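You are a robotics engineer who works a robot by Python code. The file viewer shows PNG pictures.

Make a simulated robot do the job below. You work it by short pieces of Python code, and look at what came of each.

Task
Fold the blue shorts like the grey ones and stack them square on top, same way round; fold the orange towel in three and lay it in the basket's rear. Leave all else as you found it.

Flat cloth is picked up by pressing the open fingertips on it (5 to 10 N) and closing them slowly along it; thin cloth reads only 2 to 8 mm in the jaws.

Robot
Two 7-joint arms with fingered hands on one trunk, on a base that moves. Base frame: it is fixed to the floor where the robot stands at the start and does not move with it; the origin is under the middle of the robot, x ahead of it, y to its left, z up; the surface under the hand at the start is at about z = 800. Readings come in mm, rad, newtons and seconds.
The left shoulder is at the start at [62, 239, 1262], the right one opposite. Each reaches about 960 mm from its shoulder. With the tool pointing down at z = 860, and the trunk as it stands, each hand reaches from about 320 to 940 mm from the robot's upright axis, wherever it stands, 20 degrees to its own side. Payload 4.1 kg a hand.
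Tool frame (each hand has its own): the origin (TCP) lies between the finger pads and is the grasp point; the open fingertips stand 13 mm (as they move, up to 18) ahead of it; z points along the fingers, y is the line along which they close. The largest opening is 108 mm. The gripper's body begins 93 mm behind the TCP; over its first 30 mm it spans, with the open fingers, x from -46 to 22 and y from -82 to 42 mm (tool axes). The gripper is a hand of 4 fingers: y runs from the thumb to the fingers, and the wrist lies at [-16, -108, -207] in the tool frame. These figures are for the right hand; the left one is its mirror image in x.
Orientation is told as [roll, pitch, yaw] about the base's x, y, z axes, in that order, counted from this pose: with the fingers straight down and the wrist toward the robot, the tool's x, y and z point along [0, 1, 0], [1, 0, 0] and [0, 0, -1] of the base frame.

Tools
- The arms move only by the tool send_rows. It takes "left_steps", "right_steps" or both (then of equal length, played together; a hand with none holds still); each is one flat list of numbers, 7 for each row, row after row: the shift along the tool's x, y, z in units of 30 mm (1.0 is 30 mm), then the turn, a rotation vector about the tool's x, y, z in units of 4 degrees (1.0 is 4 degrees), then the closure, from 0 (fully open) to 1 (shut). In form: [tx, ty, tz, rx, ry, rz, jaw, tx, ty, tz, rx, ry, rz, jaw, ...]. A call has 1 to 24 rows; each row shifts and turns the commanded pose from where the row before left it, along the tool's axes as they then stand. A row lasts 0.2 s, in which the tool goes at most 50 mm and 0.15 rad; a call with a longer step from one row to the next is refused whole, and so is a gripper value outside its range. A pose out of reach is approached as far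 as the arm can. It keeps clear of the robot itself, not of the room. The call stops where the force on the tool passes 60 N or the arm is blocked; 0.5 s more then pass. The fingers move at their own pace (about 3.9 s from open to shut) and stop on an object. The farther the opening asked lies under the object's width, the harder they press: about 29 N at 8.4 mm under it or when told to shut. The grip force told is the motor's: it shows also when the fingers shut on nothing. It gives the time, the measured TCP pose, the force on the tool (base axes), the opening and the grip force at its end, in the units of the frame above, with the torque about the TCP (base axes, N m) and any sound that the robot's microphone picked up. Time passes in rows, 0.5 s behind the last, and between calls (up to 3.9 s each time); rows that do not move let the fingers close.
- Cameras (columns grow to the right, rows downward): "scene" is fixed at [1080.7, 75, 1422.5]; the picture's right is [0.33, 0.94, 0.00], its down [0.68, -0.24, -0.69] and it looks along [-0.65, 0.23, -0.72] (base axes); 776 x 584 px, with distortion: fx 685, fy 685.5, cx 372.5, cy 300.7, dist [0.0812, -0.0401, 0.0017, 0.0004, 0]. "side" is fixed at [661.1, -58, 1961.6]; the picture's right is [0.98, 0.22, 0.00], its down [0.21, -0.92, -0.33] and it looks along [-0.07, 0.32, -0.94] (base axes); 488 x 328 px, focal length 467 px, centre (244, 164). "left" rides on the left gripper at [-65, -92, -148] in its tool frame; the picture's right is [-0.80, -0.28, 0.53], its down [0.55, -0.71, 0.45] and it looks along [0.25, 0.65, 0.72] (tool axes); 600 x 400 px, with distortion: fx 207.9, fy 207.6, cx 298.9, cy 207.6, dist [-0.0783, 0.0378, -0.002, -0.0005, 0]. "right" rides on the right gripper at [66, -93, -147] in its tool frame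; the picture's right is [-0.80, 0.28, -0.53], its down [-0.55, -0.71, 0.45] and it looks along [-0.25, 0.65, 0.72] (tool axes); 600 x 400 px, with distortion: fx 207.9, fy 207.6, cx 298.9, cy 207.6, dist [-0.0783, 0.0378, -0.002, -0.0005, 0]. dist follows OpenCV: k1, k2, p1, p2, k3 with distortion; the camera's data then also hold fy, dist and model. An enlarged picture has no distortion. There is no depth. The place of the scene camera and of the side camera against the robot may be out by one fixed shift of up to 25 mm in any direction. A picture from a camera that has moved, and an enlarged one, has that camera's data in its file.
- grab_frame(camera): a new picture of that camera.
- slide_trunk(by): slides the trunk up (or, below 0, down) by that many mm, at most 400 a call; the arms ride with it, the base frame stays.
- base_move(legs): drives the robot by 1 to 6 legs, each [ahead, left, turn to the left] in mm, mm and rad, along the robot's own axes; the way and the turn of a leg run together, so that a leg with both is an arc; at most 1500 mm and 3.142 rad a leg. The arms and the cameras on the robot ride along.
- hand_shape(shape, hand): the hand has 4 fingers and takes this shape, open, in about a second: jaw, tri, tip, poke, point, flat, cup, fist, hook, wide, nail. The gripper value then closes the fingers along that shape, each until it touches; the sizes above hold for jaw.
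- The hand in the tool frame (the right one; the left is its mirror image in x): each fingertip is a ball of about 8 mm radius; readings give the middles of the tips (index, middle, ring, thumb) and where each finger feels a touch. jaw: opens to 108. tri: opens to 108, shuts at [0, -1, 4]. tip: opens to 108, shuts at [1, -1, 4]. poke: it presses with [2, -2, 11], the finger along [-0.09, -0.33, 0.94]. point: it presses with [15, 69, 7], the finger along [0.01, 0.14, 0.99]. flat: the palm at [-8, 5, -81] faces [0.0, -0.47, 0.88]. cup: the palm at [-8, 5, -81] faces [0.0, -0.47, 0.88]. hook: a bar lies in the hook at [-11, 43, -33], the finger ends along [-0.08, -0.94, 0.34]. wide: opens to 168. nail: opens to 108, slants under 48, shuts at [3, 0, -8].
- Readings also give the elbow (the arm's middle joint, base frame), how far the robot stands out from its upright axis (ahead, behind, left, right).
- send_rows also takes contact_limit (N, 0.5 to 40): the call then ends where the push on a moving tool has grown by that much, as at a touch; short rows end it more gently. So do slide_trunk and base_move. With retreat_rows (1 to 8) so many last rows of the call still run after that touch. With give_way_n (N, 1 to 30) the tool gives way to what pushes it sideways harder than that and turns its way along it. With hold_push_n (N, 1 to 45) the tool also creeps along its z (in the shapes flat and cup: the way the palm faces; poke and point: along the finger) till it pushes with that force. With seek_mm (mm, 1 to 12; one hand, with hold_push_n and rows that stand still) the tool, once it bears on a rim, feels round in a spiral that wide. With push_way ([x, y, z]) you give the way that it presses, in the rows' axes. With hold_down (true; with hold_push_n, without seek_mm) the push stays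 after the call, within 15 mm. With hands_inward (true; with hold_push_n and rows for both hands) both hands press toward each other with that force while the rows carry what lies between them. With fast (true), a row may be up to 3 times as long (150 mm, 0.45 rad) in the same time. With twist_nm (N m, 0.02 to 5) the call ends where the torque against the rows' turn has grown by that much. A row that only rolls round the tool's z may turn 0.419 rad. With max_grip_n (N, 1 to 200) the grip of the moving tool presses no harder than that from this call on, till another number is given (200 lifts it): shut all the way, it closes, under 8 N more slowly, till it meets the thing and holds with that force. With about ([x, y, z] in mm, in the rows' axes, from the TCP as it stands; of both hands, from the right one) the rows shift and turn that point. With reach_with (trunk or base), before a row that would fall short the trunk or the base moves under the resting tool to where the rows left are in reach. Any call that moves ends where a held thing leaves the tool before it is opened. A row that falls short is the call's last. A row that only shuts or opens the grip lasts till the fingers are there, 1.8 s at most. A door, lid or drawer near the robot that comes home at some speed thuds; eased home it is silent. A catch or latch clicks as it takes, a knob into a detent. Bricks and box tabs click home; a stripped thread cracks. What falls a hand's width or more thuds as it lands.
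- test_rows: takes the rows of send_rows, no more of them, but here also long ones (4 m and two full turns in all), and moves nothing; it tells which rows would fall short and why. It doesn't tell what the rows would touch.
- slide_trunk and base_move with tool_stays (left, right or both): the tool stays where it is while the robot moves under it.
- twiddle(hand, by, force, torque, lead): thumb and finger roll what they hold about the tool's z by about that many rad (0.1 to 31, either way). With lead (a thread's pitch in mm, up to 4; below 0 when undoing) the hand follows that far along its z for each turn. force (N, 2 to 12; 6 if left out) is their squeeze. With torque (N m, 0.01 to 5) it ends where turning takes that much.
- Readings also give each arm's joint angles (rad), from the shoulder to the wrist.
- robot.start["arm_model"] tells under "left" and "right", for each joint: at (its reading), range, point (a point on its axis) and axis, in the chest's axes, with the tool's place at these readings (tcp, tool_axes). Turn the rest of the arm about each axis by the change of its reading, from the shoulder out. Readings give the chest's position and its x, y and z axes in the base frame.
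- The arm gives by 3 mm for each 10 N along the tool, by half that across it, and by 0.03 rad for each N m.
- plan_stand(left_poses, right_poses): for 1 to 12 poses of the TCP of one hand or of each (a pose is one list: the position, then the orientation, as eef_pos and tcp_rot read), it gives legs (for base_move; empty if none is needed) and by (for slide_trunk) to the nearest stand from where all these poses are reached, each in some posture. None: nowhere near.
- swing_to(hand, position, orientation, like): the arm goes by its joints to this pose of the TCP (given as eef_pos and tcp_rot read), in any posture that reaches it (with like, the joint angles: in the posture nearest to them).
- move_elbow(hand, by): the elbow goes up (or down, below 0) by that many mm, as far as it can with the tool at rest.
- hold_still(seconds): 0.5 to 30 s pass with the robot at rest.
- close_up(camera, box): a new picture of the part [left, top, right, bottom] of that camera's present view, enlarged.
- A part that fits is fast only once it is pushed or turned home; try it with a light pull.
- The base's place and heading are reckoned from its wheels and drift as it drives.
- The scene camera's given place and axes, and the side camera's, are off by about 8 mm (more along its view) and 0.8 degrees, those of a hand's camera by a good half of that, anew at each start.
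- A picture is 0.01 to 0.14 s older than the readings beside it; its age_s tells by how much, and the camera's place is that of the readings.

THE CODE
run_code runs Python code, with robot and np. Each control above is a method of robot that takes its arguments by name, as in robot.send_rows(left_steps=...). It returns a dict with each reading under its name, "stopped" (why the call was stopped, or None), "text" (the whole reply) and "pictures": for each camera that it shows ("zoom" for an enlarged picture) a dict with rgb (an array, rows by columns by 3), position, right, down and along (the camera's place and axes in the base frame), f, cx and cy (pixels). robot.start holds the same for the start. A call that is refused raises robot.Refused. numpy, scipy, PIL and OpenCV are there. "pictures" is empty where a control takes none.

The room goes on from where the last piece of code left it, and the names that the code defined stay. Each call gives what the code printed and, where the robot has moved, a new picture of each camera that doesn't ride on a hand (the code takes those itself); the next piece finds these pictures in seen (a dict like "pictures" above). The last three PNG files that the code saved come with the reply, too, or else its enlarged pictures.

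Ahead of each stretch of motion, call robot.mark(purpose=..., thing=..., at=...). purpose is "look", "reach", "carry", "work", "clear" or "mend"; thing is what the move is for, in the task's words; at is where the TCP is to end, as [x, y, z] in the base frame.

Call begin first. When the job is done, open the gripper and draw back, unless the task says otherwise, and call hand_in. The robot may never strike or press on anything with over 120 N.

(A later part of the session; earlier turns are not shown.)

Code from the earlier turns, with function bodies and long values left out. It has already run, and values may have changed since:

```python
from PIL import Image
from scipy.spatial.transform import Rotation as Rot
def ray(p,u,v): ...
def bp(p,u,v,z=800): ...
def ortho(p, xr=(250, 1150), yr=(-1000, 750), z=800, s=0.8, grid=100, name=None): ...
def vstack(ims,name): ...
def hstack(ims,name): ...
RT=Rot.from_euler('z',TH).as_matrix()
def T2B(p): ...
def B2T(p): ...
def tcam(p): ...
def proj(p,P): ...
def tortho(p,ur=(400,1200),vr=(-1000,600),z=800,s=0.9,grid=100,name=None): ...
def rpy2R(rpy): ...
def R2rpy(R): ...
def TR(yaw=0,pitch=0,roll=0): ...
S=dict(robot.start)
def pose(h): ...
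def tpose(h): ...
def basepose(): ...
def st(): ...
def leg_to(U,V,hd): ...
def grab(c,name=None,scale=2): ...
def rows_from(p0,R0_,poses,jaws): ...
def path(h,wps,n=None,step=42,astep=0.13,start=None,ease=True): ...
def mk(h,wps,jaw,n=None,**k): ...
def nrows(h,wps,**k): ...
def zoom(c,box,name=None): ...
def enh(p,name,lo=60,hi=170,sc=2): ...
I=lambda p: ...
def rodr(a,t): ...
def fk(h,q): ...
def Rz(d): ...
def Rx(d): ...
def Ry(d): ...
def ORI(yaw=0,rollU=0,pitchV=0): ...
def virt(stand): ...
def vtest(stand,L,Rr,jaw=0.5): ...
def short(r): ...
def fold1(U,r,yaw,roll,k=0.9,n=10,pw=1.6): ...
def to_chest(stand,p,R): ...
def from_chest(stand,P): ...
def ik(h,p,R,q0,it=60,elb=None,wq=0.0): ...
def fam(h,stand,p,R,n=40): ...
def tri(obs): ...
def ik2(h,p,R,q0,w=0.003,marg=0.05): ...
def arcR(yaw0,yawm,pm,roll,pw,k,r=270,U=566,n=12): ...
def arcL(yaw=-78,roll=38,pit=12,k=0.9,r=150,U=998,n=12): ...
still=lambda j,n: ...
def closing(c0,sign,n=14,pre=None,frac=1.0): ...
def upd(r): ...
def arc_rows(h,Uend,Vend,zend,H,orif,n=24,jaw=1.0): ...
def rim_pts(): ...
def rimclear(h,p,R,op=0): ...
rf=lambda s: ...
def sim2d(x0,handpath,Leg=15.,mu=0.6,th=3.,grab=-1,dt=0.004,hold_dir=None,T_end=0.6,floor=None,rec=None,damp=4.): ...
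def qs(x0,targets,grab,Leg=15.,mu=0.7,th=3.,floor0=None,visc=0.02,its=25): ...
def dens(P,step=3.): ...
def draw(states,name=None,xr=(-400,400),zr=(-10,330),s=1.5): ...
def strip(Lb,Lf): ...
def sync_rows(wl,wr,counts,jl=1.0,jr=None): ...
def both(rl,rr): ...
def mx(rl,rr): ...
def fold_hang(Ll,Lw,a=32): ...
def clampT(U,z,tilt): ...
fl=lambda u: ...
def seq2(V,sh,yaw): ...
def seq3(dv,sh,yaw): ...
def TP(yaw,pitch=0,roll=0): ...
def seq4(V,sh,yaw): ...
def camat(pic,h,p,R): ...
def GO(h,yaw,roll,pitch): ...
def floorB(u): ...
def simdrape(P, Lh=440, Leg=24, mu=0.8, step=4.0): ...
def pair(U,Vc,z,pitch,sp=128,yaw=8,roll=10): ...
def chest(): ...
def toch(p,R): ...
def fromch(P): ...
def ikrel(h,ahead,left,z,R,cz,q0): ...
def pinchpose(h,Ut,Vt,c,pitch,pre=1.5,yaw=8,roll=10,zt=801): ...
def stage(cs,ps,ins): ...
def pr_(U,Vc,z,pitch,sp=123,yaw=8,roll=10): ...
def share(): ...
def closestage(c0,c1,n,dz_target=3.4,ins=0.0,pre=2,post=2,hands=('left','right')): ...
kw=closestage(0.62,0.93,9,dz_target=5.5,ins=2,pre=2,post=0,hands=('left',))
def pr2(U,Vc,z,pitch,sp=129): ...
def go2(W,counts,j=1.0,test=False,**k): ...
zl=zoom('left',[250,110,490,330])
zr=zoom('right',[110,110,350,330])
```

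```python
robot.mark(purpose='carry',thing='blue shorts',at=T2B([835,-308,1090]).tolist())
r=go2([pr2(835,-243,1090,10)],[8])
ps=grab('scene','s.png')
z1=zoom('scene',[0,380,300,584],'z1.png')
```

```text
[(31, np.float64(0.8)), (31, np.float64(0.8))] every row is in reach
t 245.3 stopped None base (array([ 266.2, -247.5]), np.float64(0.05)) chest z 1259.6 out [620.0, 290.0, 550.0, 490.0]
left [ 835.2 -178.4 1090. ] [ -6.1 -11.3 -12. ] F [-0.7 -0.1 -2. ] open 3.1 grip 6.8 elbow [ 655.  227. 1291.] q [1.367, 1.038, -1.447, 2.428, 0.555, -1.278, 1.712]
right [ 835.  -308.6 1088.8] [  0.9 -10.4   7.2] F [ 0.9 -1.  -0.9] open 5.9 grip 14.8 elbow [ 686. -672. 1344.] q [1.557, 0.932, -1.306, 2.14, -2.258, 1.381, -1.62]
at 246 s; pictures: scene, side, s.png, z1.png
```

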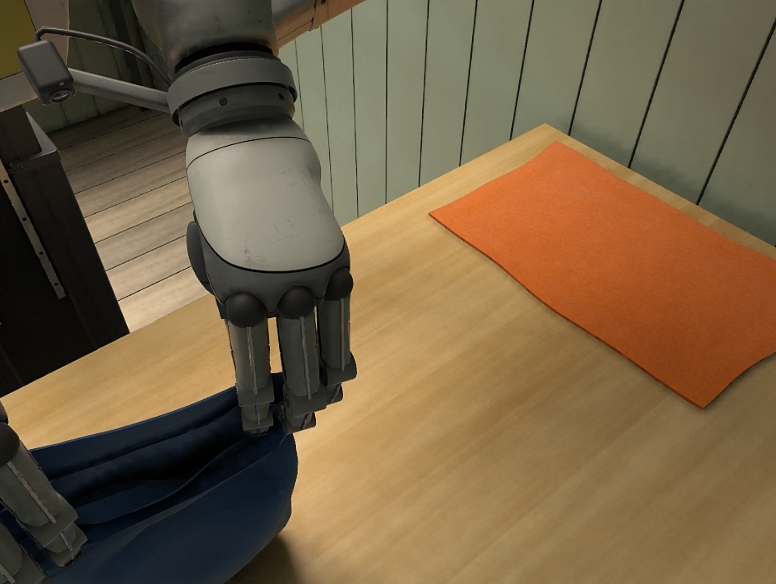

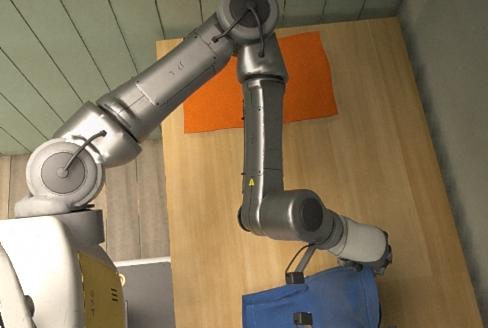

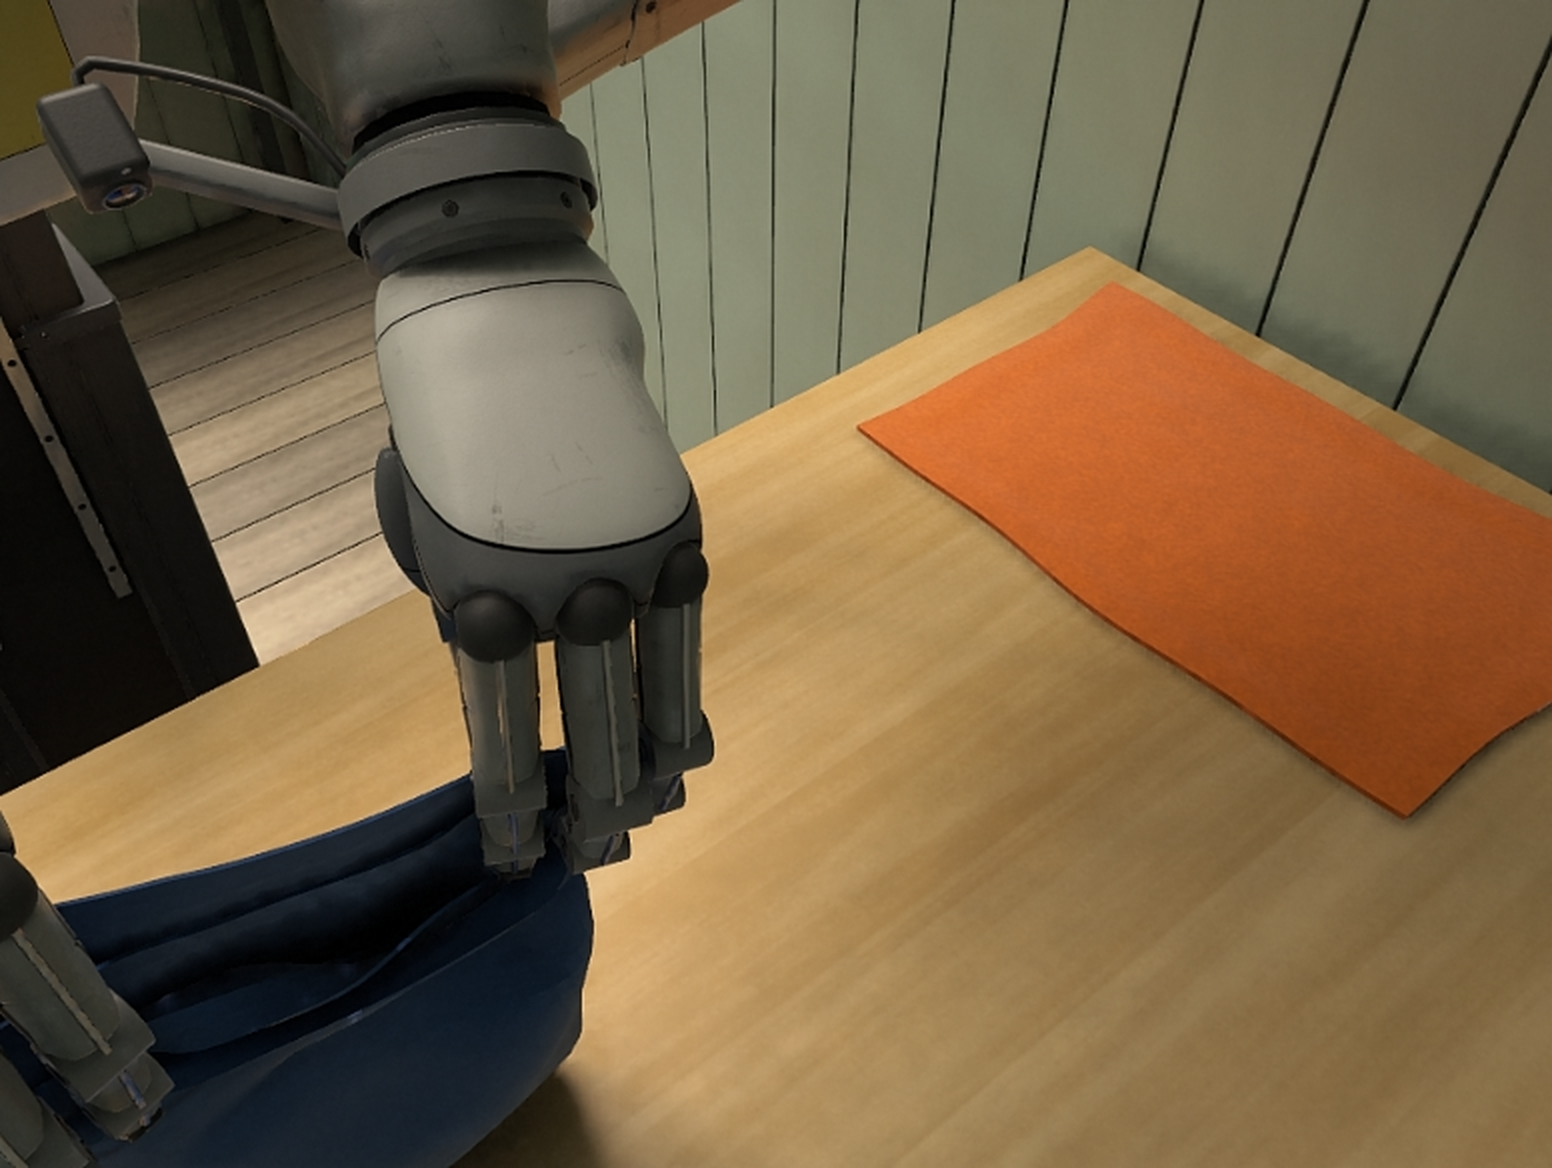

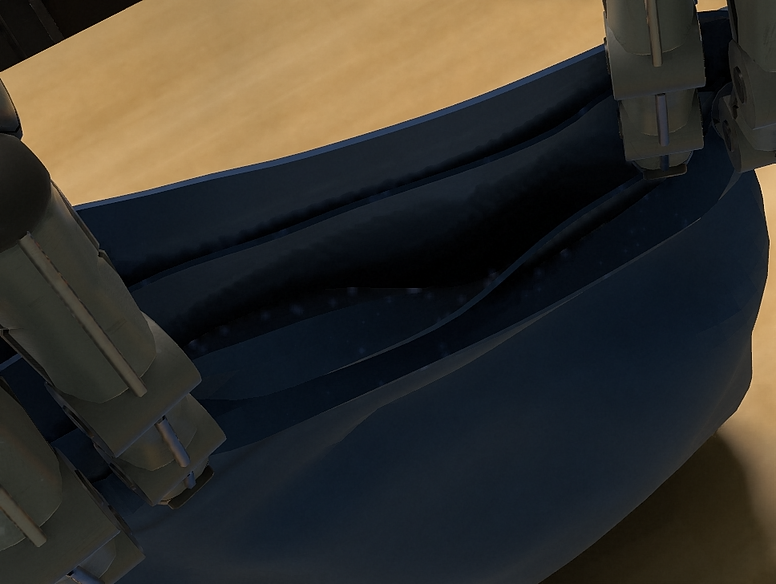

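```python
def gam(p,name,hi=70,g=0.6,sc=2):
    a=np.clip(p['rgb'].astype(float)/hi,0,1)**g*255
    im=Image.fromarray(a.astype(np.uint8)); im=im.resize((im.width*sc,im.height*sc),Image.LANCZOS); im.save(name)
gam(z1,'z1.png')
z2=zoom('scene',[0,470,150,584]); gam(z2,'z2.png',sc=1)
pl=grab('left'); pr=grab('right'); hstack([I(pl),I(pr)],'h.png')
print(S['left_fingertips'],S['right_fingertips'])
```

```text
[[-8.7, 8.7, 4.1], [10.5, 9.1, 4.1], [27.1, 5.7, 0.5], [-2.0, -6.0, 1.9]] [[10.0, 12.3, 4.0], [-9.9, 10.8, 4.1], [-28.5, 6.4, 0.1], [1.6, -5.0, 1.4]]
at 246 s; pictures: z1.png, z2.png, h.png
```

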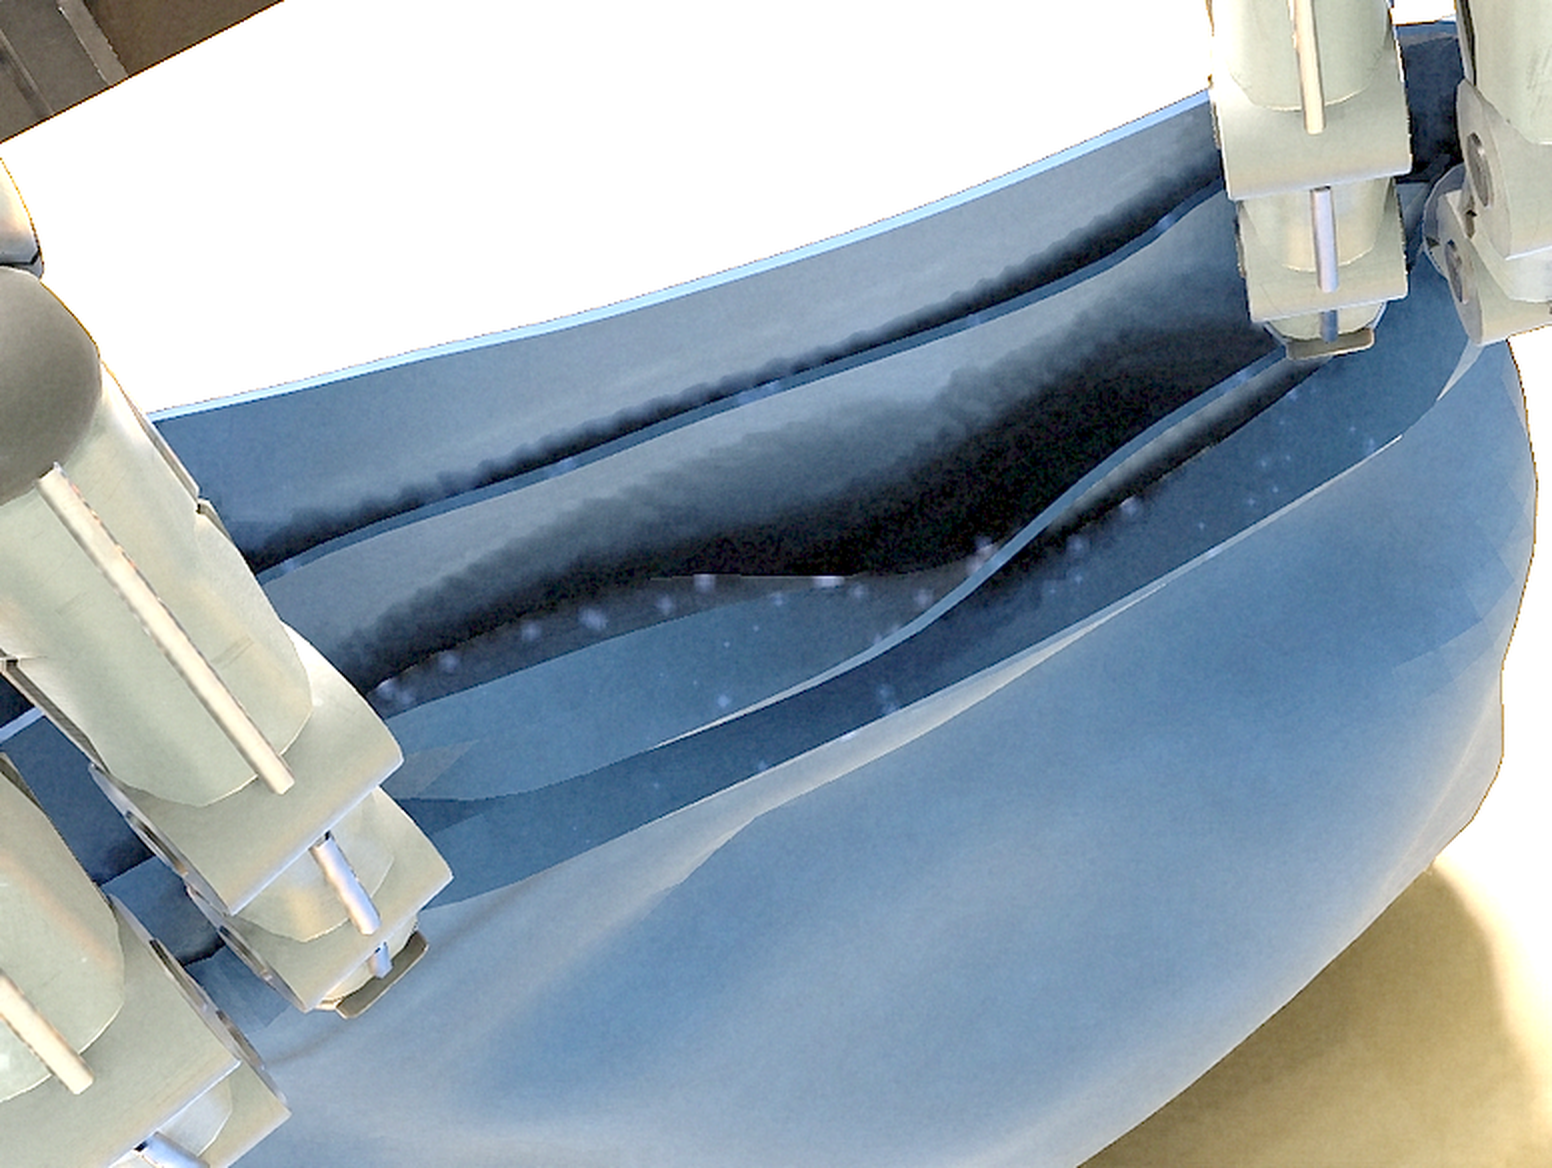

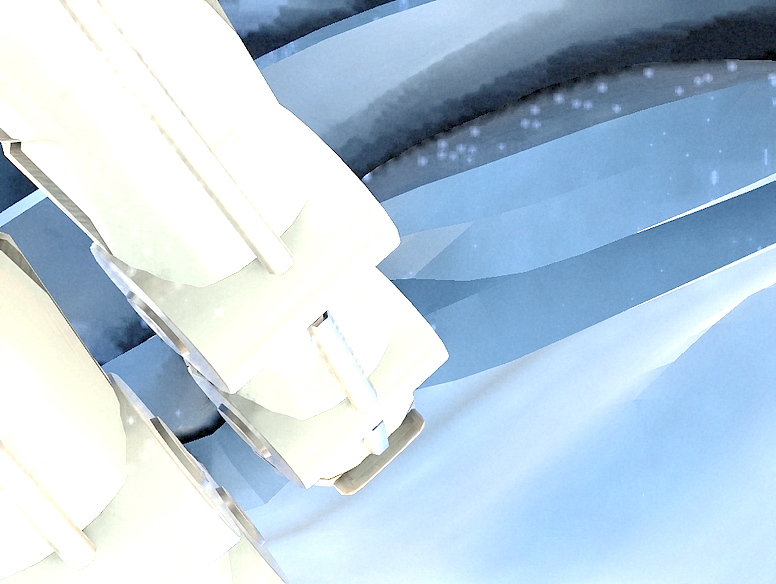

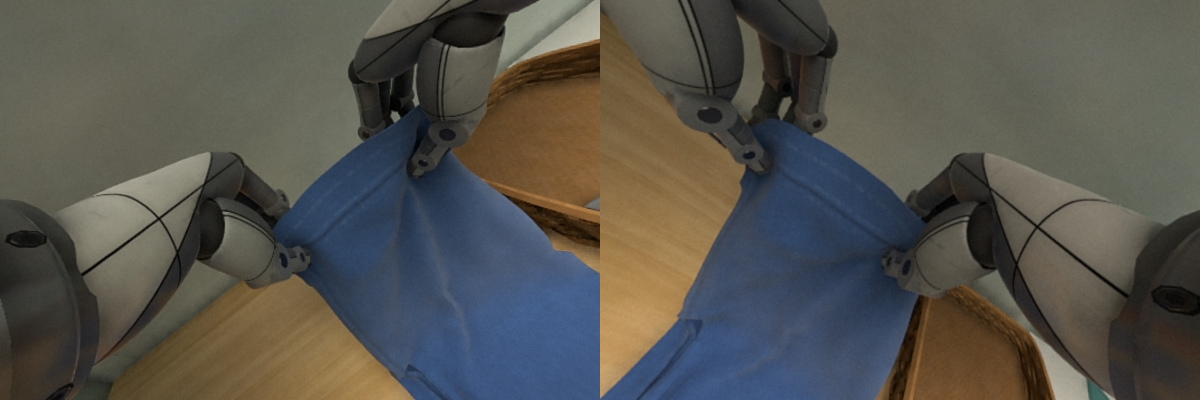

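```python
robot.mark(purpose='carry',thing='blue shorts',at=T2B([868,-308,1345]).tolist())
r=upd(robot.slide_trunk(by=90))
r=go2([pr2(868,-243,1345,16)],[8])
ps=grab('scene'); pl=grab('left','l.png'); pr=grab('right','r.png')
```

```text
[(21, np.float64(0.8)), (21, np.float64(0.7))] every row is in reach
t 250.1 stopped None base (array([ 266.2, -247.5]), np.float64(0.05)) chest z 1351.4 out [650.0, 290.0, 540.0, 490.0]
left [ 867.3 -178.9 1345.5] [ -4.5 -17.  -12.7] F [-0.3 -0.8 -0.2] open 3.2 grip 6.7 elbow [ 639.  222. 1482.] q [1.656, 1.121, -1.285, 2.351, 0.913, -1.271, 1.564]
right [ 868.  -307.8 1346.5] [ -0.1 -16.    7.2] F [ 0.  -0.2 -1.4] open 6.1 grip 15.0 elbow [ 660. -674. 1515.] q [1.773, 1.007, -1.166, 1.977, -2.023, 1.414, -1.847]
at 251 s; pictures: scene, side, l.png, r.png
```

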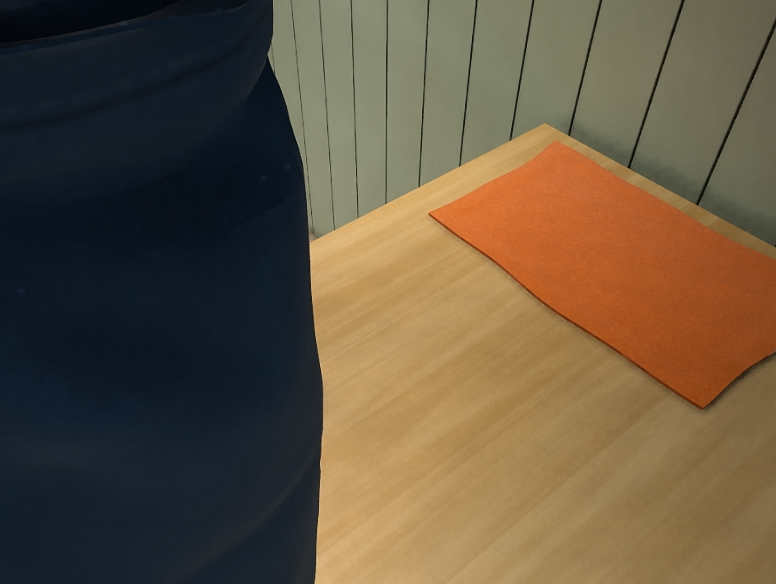

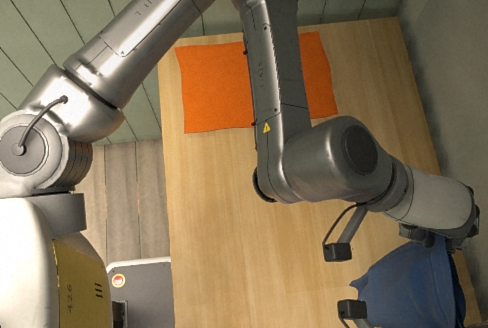

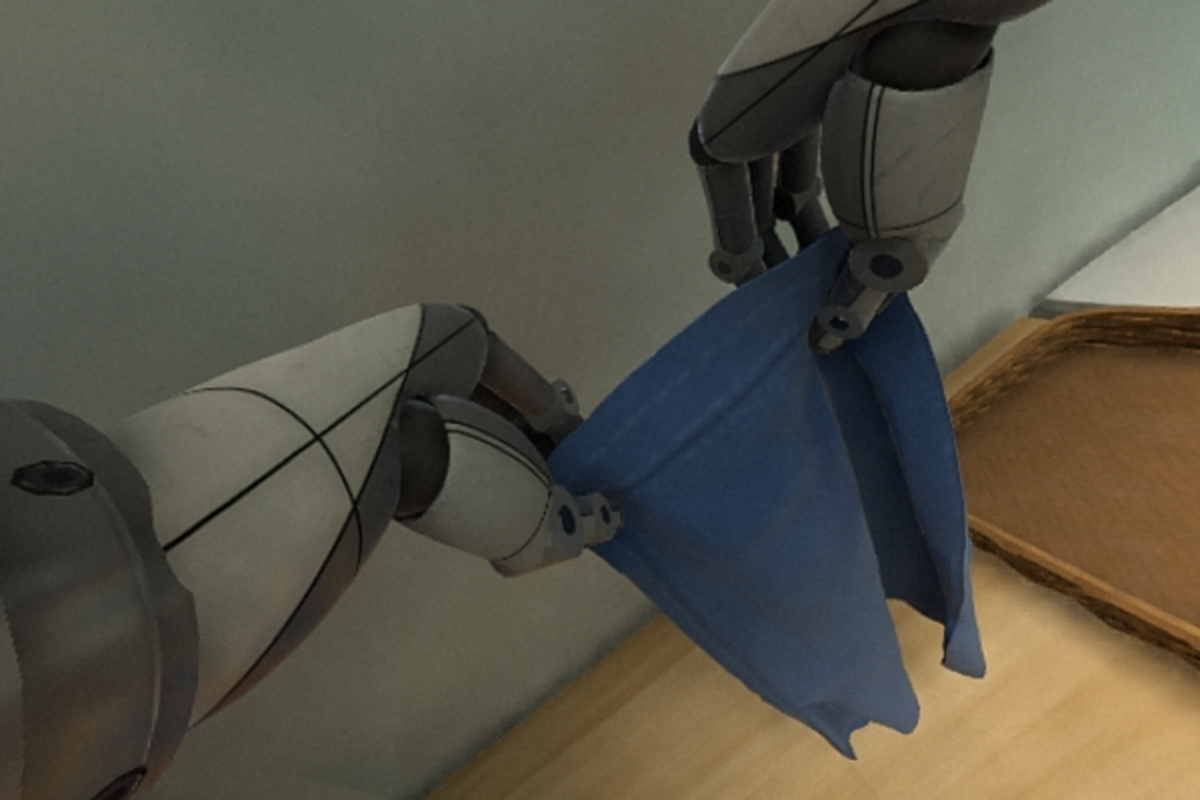

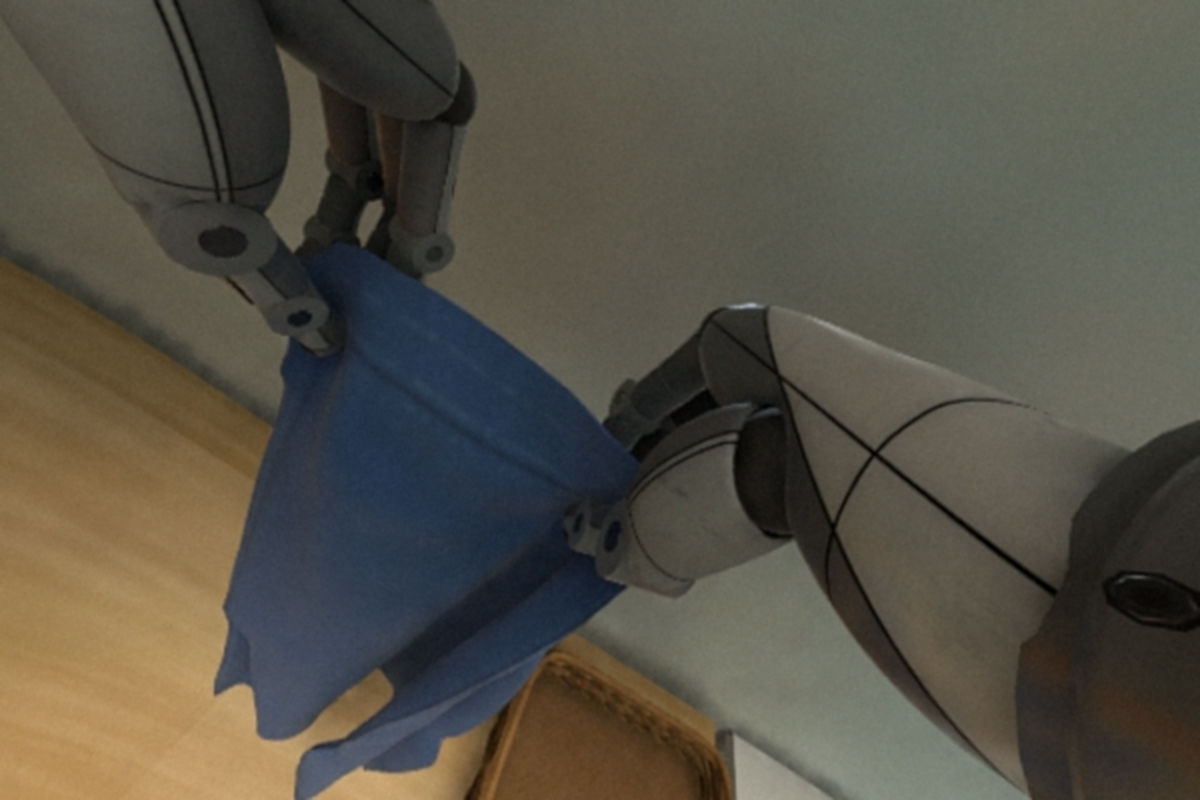

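```python
zl=zoom('left',[380,260,520,400],'zl.png'); zr=zoom('right',[90,290,280,400],'zr.png')
for n,a,b in [('low inner',(855,757),(215,695)),('top inner',(870,722),(250,685)),('flute',(915,728),(262,738)),('valley',(890,598),(382,668)),('outer1',(945,665),(300,755)),('outer2',(985,675),(298,798))]:
    print(n,tri([(pl,a[0]/2,a[1]/2),(pr,b[0]/2,b[1]/2)]))
for uv in [(365,770),(435,765),(440,738),(470,735)]: print(uv,B2T(bp(pr,uv[0]/2,uv[1]/2,890)).round())
z2=zoom('side',[345,225,488,328],'z2.png')
```

```text
low inner (array([ 852.4, -192.3,  847.8]), [3.0, 3.0])
top inner (array([ 835.4, -222.6,  991.3]), [0.5, 0.5])
flute (array([ 831.9, -256. ,  902.4]), [3.1, 3.1])
valley (array([ 863.8, -295.4, 1077. ]), [2.2, 2.2])
outer1 (array([ 798.7, -277.9, 1118. ]), [7.5, 7.5])
outer2 (array([ 786.2, -290.9, 1112.6]), [8.1, 8.1])
(365, 770) [ 845. -357.  890.]
(435, 765) [ 874. -421.  890.]
(440, 738) [ 897. -413.  890.]
(470, 735) [ 914. -445.  890.]
at 254 s; pictures: zl.png, zr.png, z2.png
```

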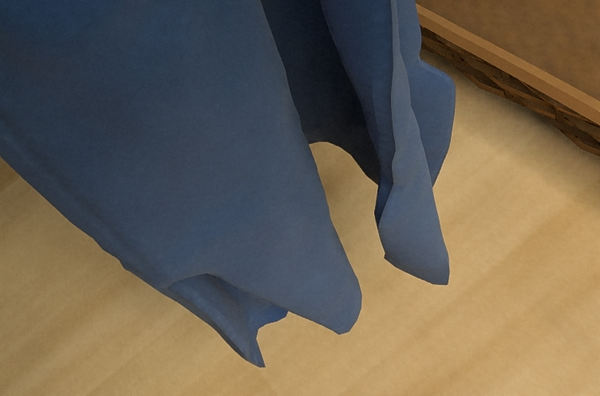

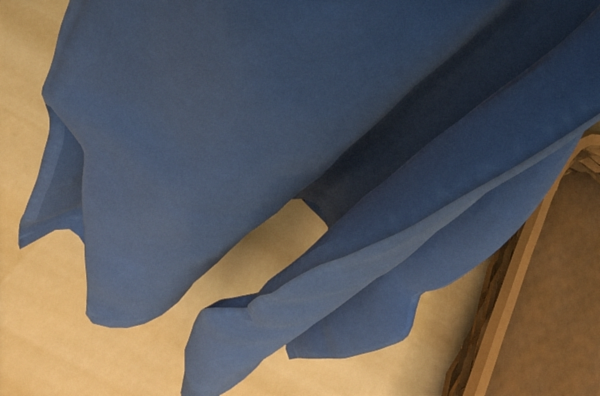

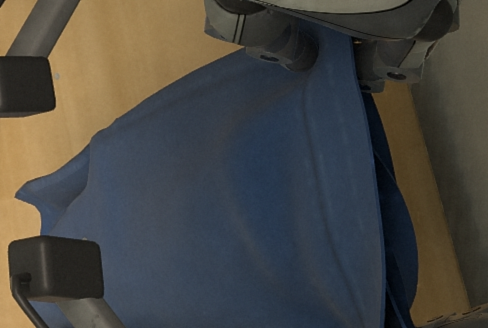

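```python
a=tortho(pl,(600,1050),(-520,-120),900,1.5,50); b=tortho(pr,(600,1050),(-520,-120),900,1.5,50)
hstack([a if isinstance(a,Image.Image) else Image.fromarray(a), b if isinstance(b,Image.Image) else Image.fromarray(b)],'o.png')
print(tri([(zl,262,365),(zr,20,247),(z2,15,197)]), tri([(zl,122,265),(zr,43,95),(z2,92,135)]))
```

```text
(array([ 829.7, -198.1,  866.5]), [8.2, 5.9, 10.0]) (array([ 819.8, -189.1, 1155.6]), [18.5, 10.9, 8.9])
at 254 s; pictures: o.png
```

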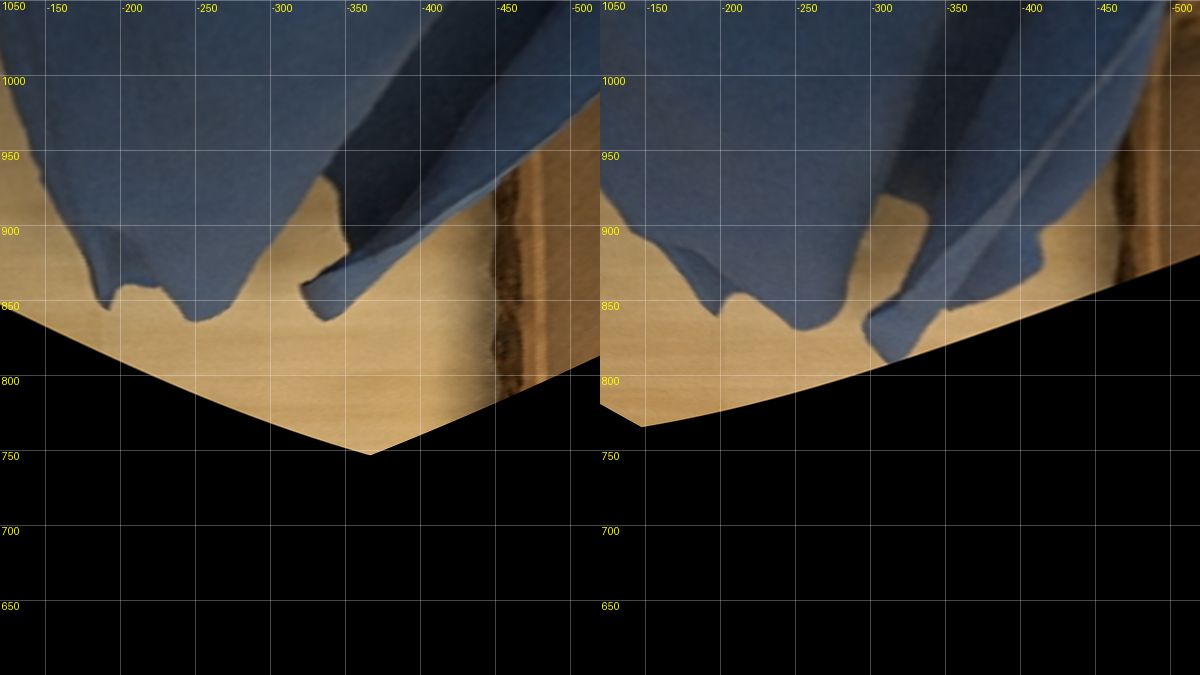

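```python
def pr3(U,Vc,z,pitch,tilt=0,sp=129,hy=0):
    "tilt: in-plane turn (left hand up), hy: heading of the pair"
    M=Rz(hy)@Ry(-pitch)@Rx(tilt); d=M@np.array([0,sp/2,0]); c=np.array([U,Vc,z],float)
    A=RT@M@RT.T
    return (c+d,A@GO('left',12,8,0)),(c-d,A@GO('right',7,2,0))
robot.mark(purpose='work',thing='blue shorts',at=T2B([860,-300,1300]).tolist())
r=go2([pr3(862,-236,1308,16,11)],[6])
pl=grab('left'); pr=grab('right'); hstack([I(pl),I(pr)],'h.png')
a=tortho(pl,(650,1050),(-520,-70),860,1.4,50); b=tortho(pr,(650,1050),(-520,-70),860,1.4,50)
hstack([a if isinstance(a,Image.Image) else Image.fromarray(a), b if isinstance(b,Image.Image) else Image.fromarray(b)],'o.png')
```

```text
[(5, np.float64(1.9)), (9, np.float64(1.9))] every row is in reach
t 256.8 stopped None base (array([ 266.2, -247.5]), np.float64(0.05)) chest z 1351.4 out [650.0, 290.0, 520.0, 520.0]
left [ 859.2 -172.8 1319.7] [  6.5 -15.4 -12.7] F [-0.9  0.3 -2.2] open 3.2 grip 7.2 elbow [ 657.  196. 1489.] q [1.703, 1.042, -1.367, 2.377, 0.89, -1.456, 1.557]
right [ 865.3 -300.1 1295.6] [ 11.  -17.5   7. ] F [ 1.1 -2.1 -0.5] open 6.4 grip 15.2 elbow [ 657. -704. 1468.] q [1.609, 1.056, -1.138, 2.08, -2.143, 1.232, -1.709]
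at 257 s; pictures: scene, side, h.png, o.png
```

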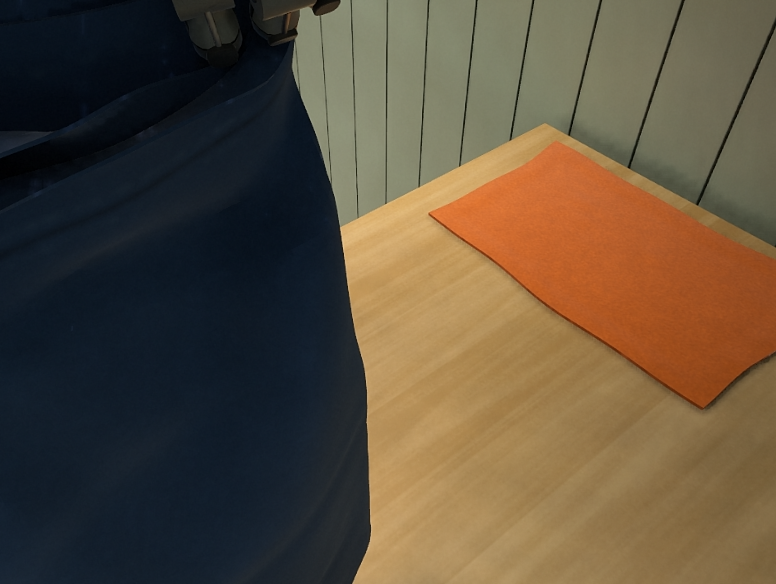

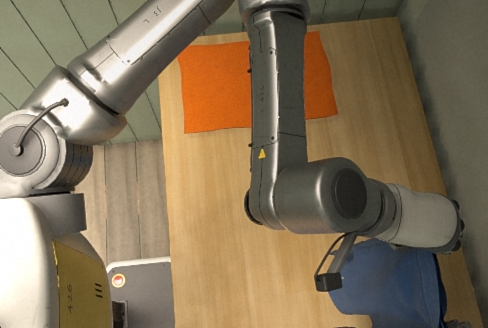

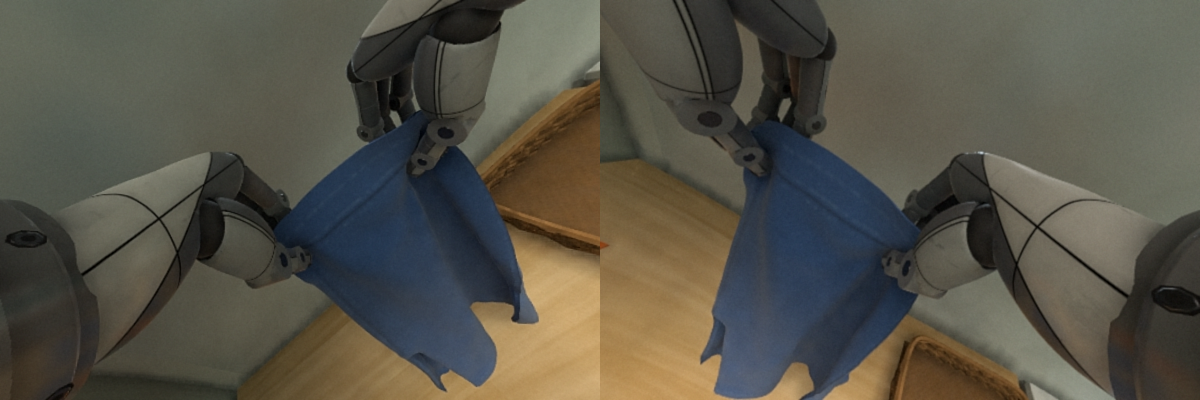

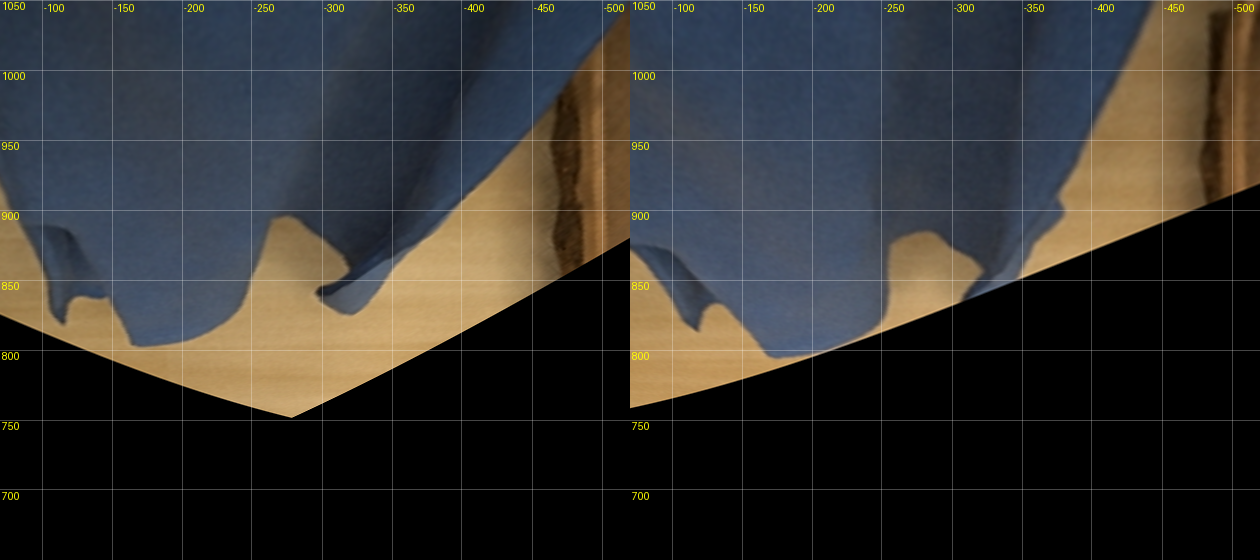

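```python
robot.mark(purpose='work',thing='blue shorts',at=T2B([620,-110,1180]).tolist())
r=go2([pr3(838,-212,1255,18,11),pr3(790,-160,1205,22,7)],[4,5])
if r is not None:
    r=upd(robot.base_move(legs=[leg_to(100,-130,0)])); st()
ps=grab('scene','s.png'); pl=grab('left'); pr=grab('right'); hstack([I(pl),I(pr)],'h.png')
```

```text
[(19, np.float64(1.1)), (18, np.float64(1.1))] left hand would fall short: row 7, 8, 9 (row 7: joint 4, 6 at its end (1 is at the shoulder); short by 15.0 mm and 0.017 rad; another posture of the arm reaches the last pose; )
at 258 s; pictures: scene, side, s.png, h.png
```

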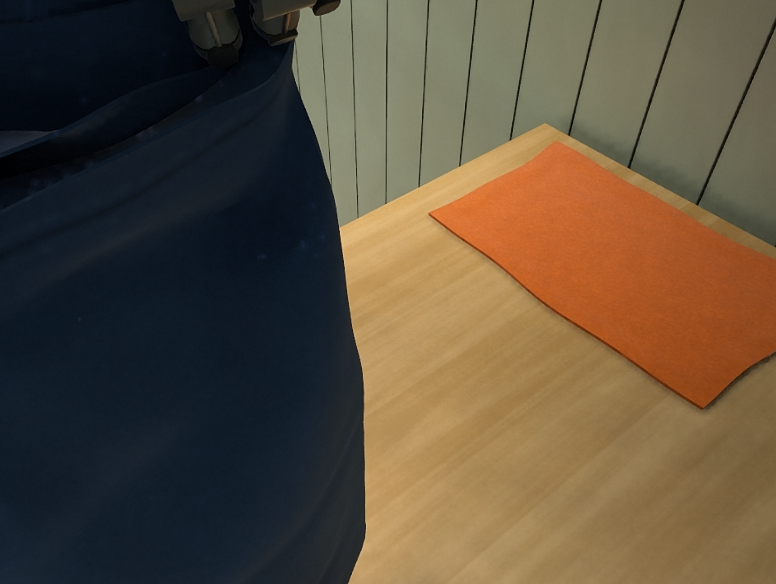

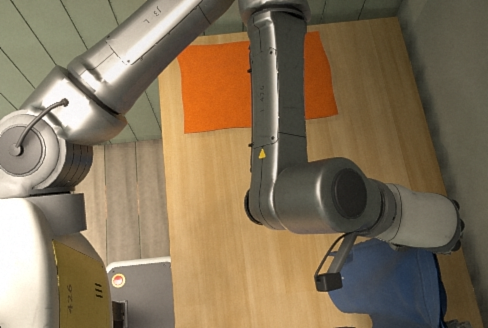

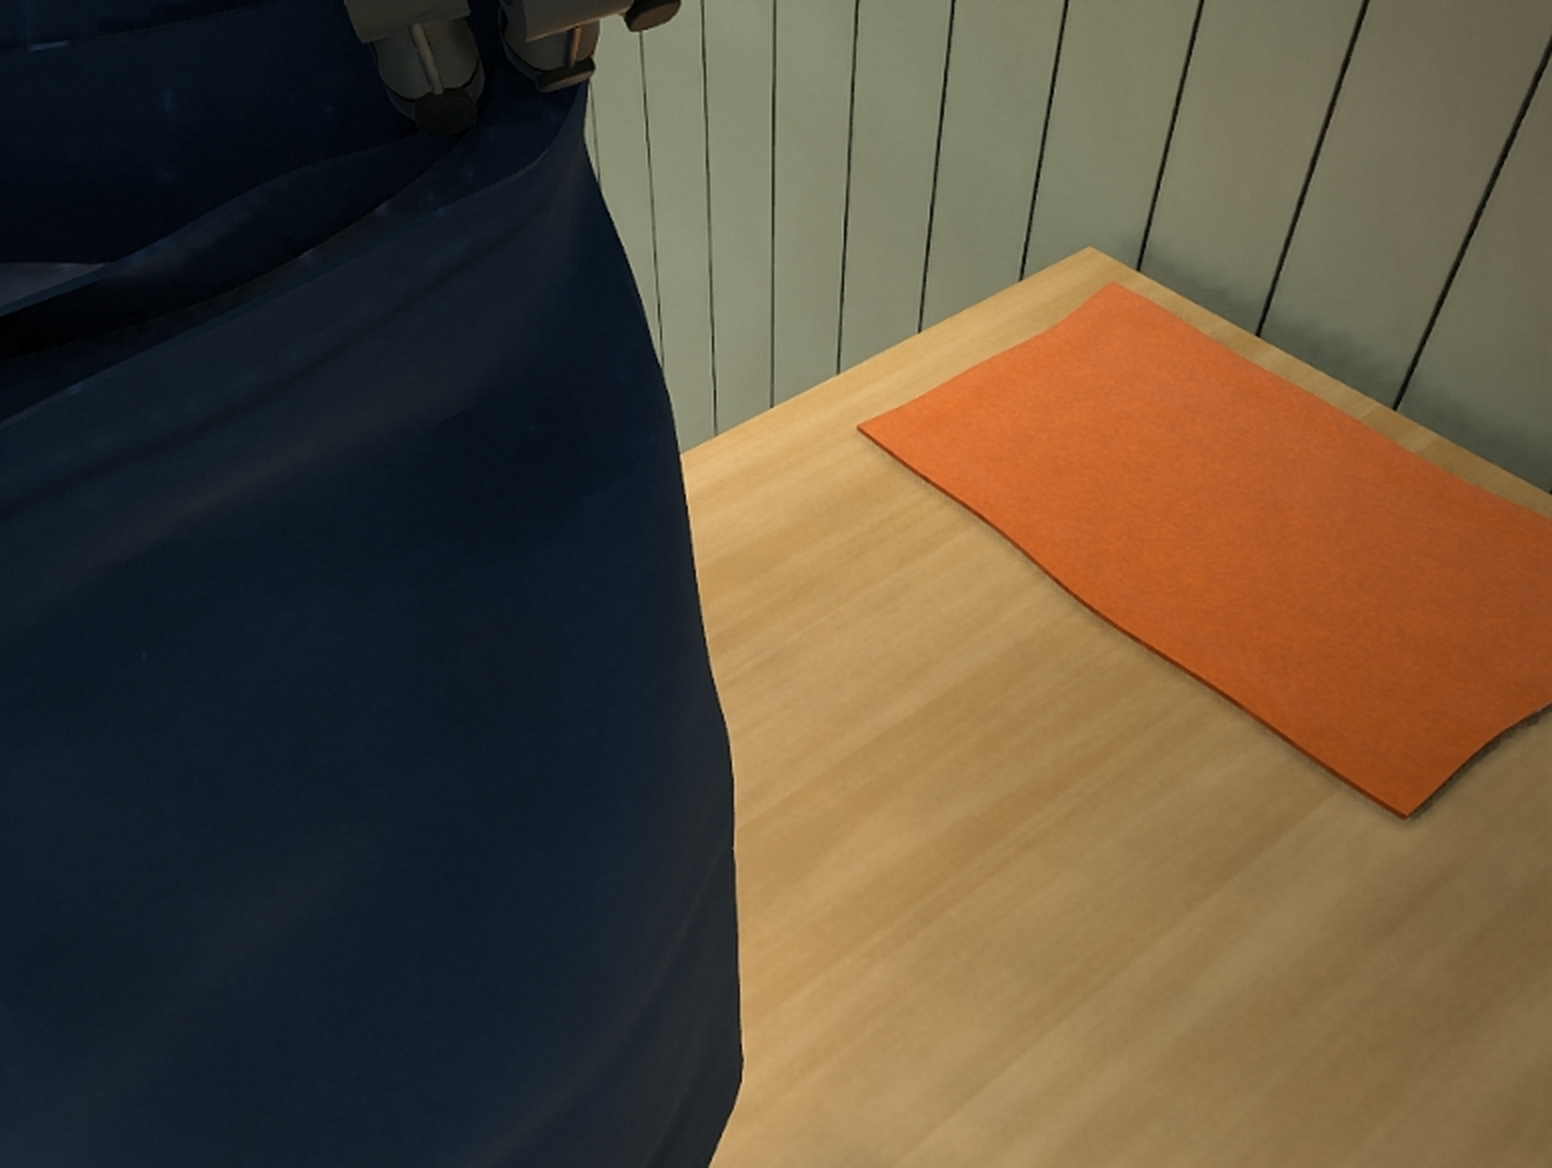

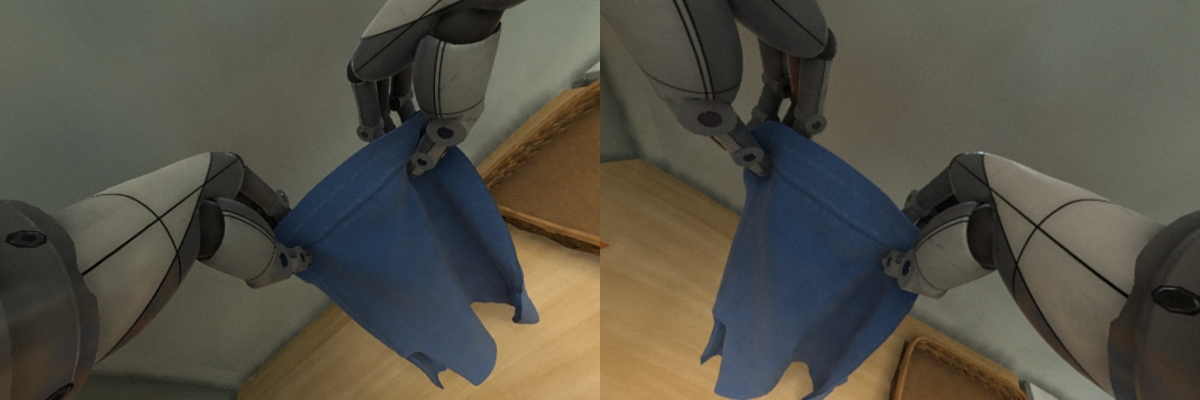

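```python
robot.mark(purpose='work',thing='blue shorts',at=T2B([620,-110,1200]).tolist())
r=go2([pr3(845,-220,1258,10,11),pr3(795,-178,1208,4,7)],[4,5])
if r is not None:
    r=upd(robot.base_move(legs=[leg_to(120,-140,0)])); st()
    ps=grab('scene','s.png'); pl=grab('left'); pr=grab('right'); hstack([I(pl),I(pr)],'h.png')
```

```text
[(19, np.float64(1.6)), (18, np.float64(1.5))] every row is in reach
t 261.9 stopped None base (array([ 266.1, -247.5]), np.float64(0.05)) chest z 1352.5 out [580.0, 290.0, 510.0, 440.0]
left [ 793.7 -115.1 1216.1] [  0.   -4.1 -11.7] F [ 1.1  0.2 -2.5] open 3.0 grip 6.4 elbow [ 639.  182. 1193.] q [0.852, 0.703, -0.578, 2.522, 0.75, -1.991, 1.131]
right [ 795.4 -241.4 1199.4] [ 8.3 -5.1  7.2] F [-1.  -0.8  0.3] open 5.6 grip 15.0 elbow [ 707. -631. 1438.] q [1.588, 0.815, -1.239, 2.114, -2.133, 1.398, -1.52]
t 264.2 stopped None base (array([ 120.9, -139.3]), np.float64(-0.29)) chest z 1352.5 out [580.0, 290.0, 510.0, 440.0]
left [ 649.5  -10.6 1216.1] [  0.   -4.1 -12.2] F [-1.   0.9 -1.1] open 1.2 grip 7.2 elbow [ 497.  287. 1193.] q [0.852, 0.703, -0.576, 2.52, 0.75, -1.991, 1.129]
right [ 650.3 -137.  1199.4] [ 8.3 -5.1  6.7] F [ 0.7 -1.3 -0.3] open 5.7 grip 14.5 elbow [ 559. -526. 1437.] q [1.588, 0.813, -1.239, 2.112, -2.133, 1.398, -1.522]
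at 265 s; pictures: scene, side, s.png, h.png
```

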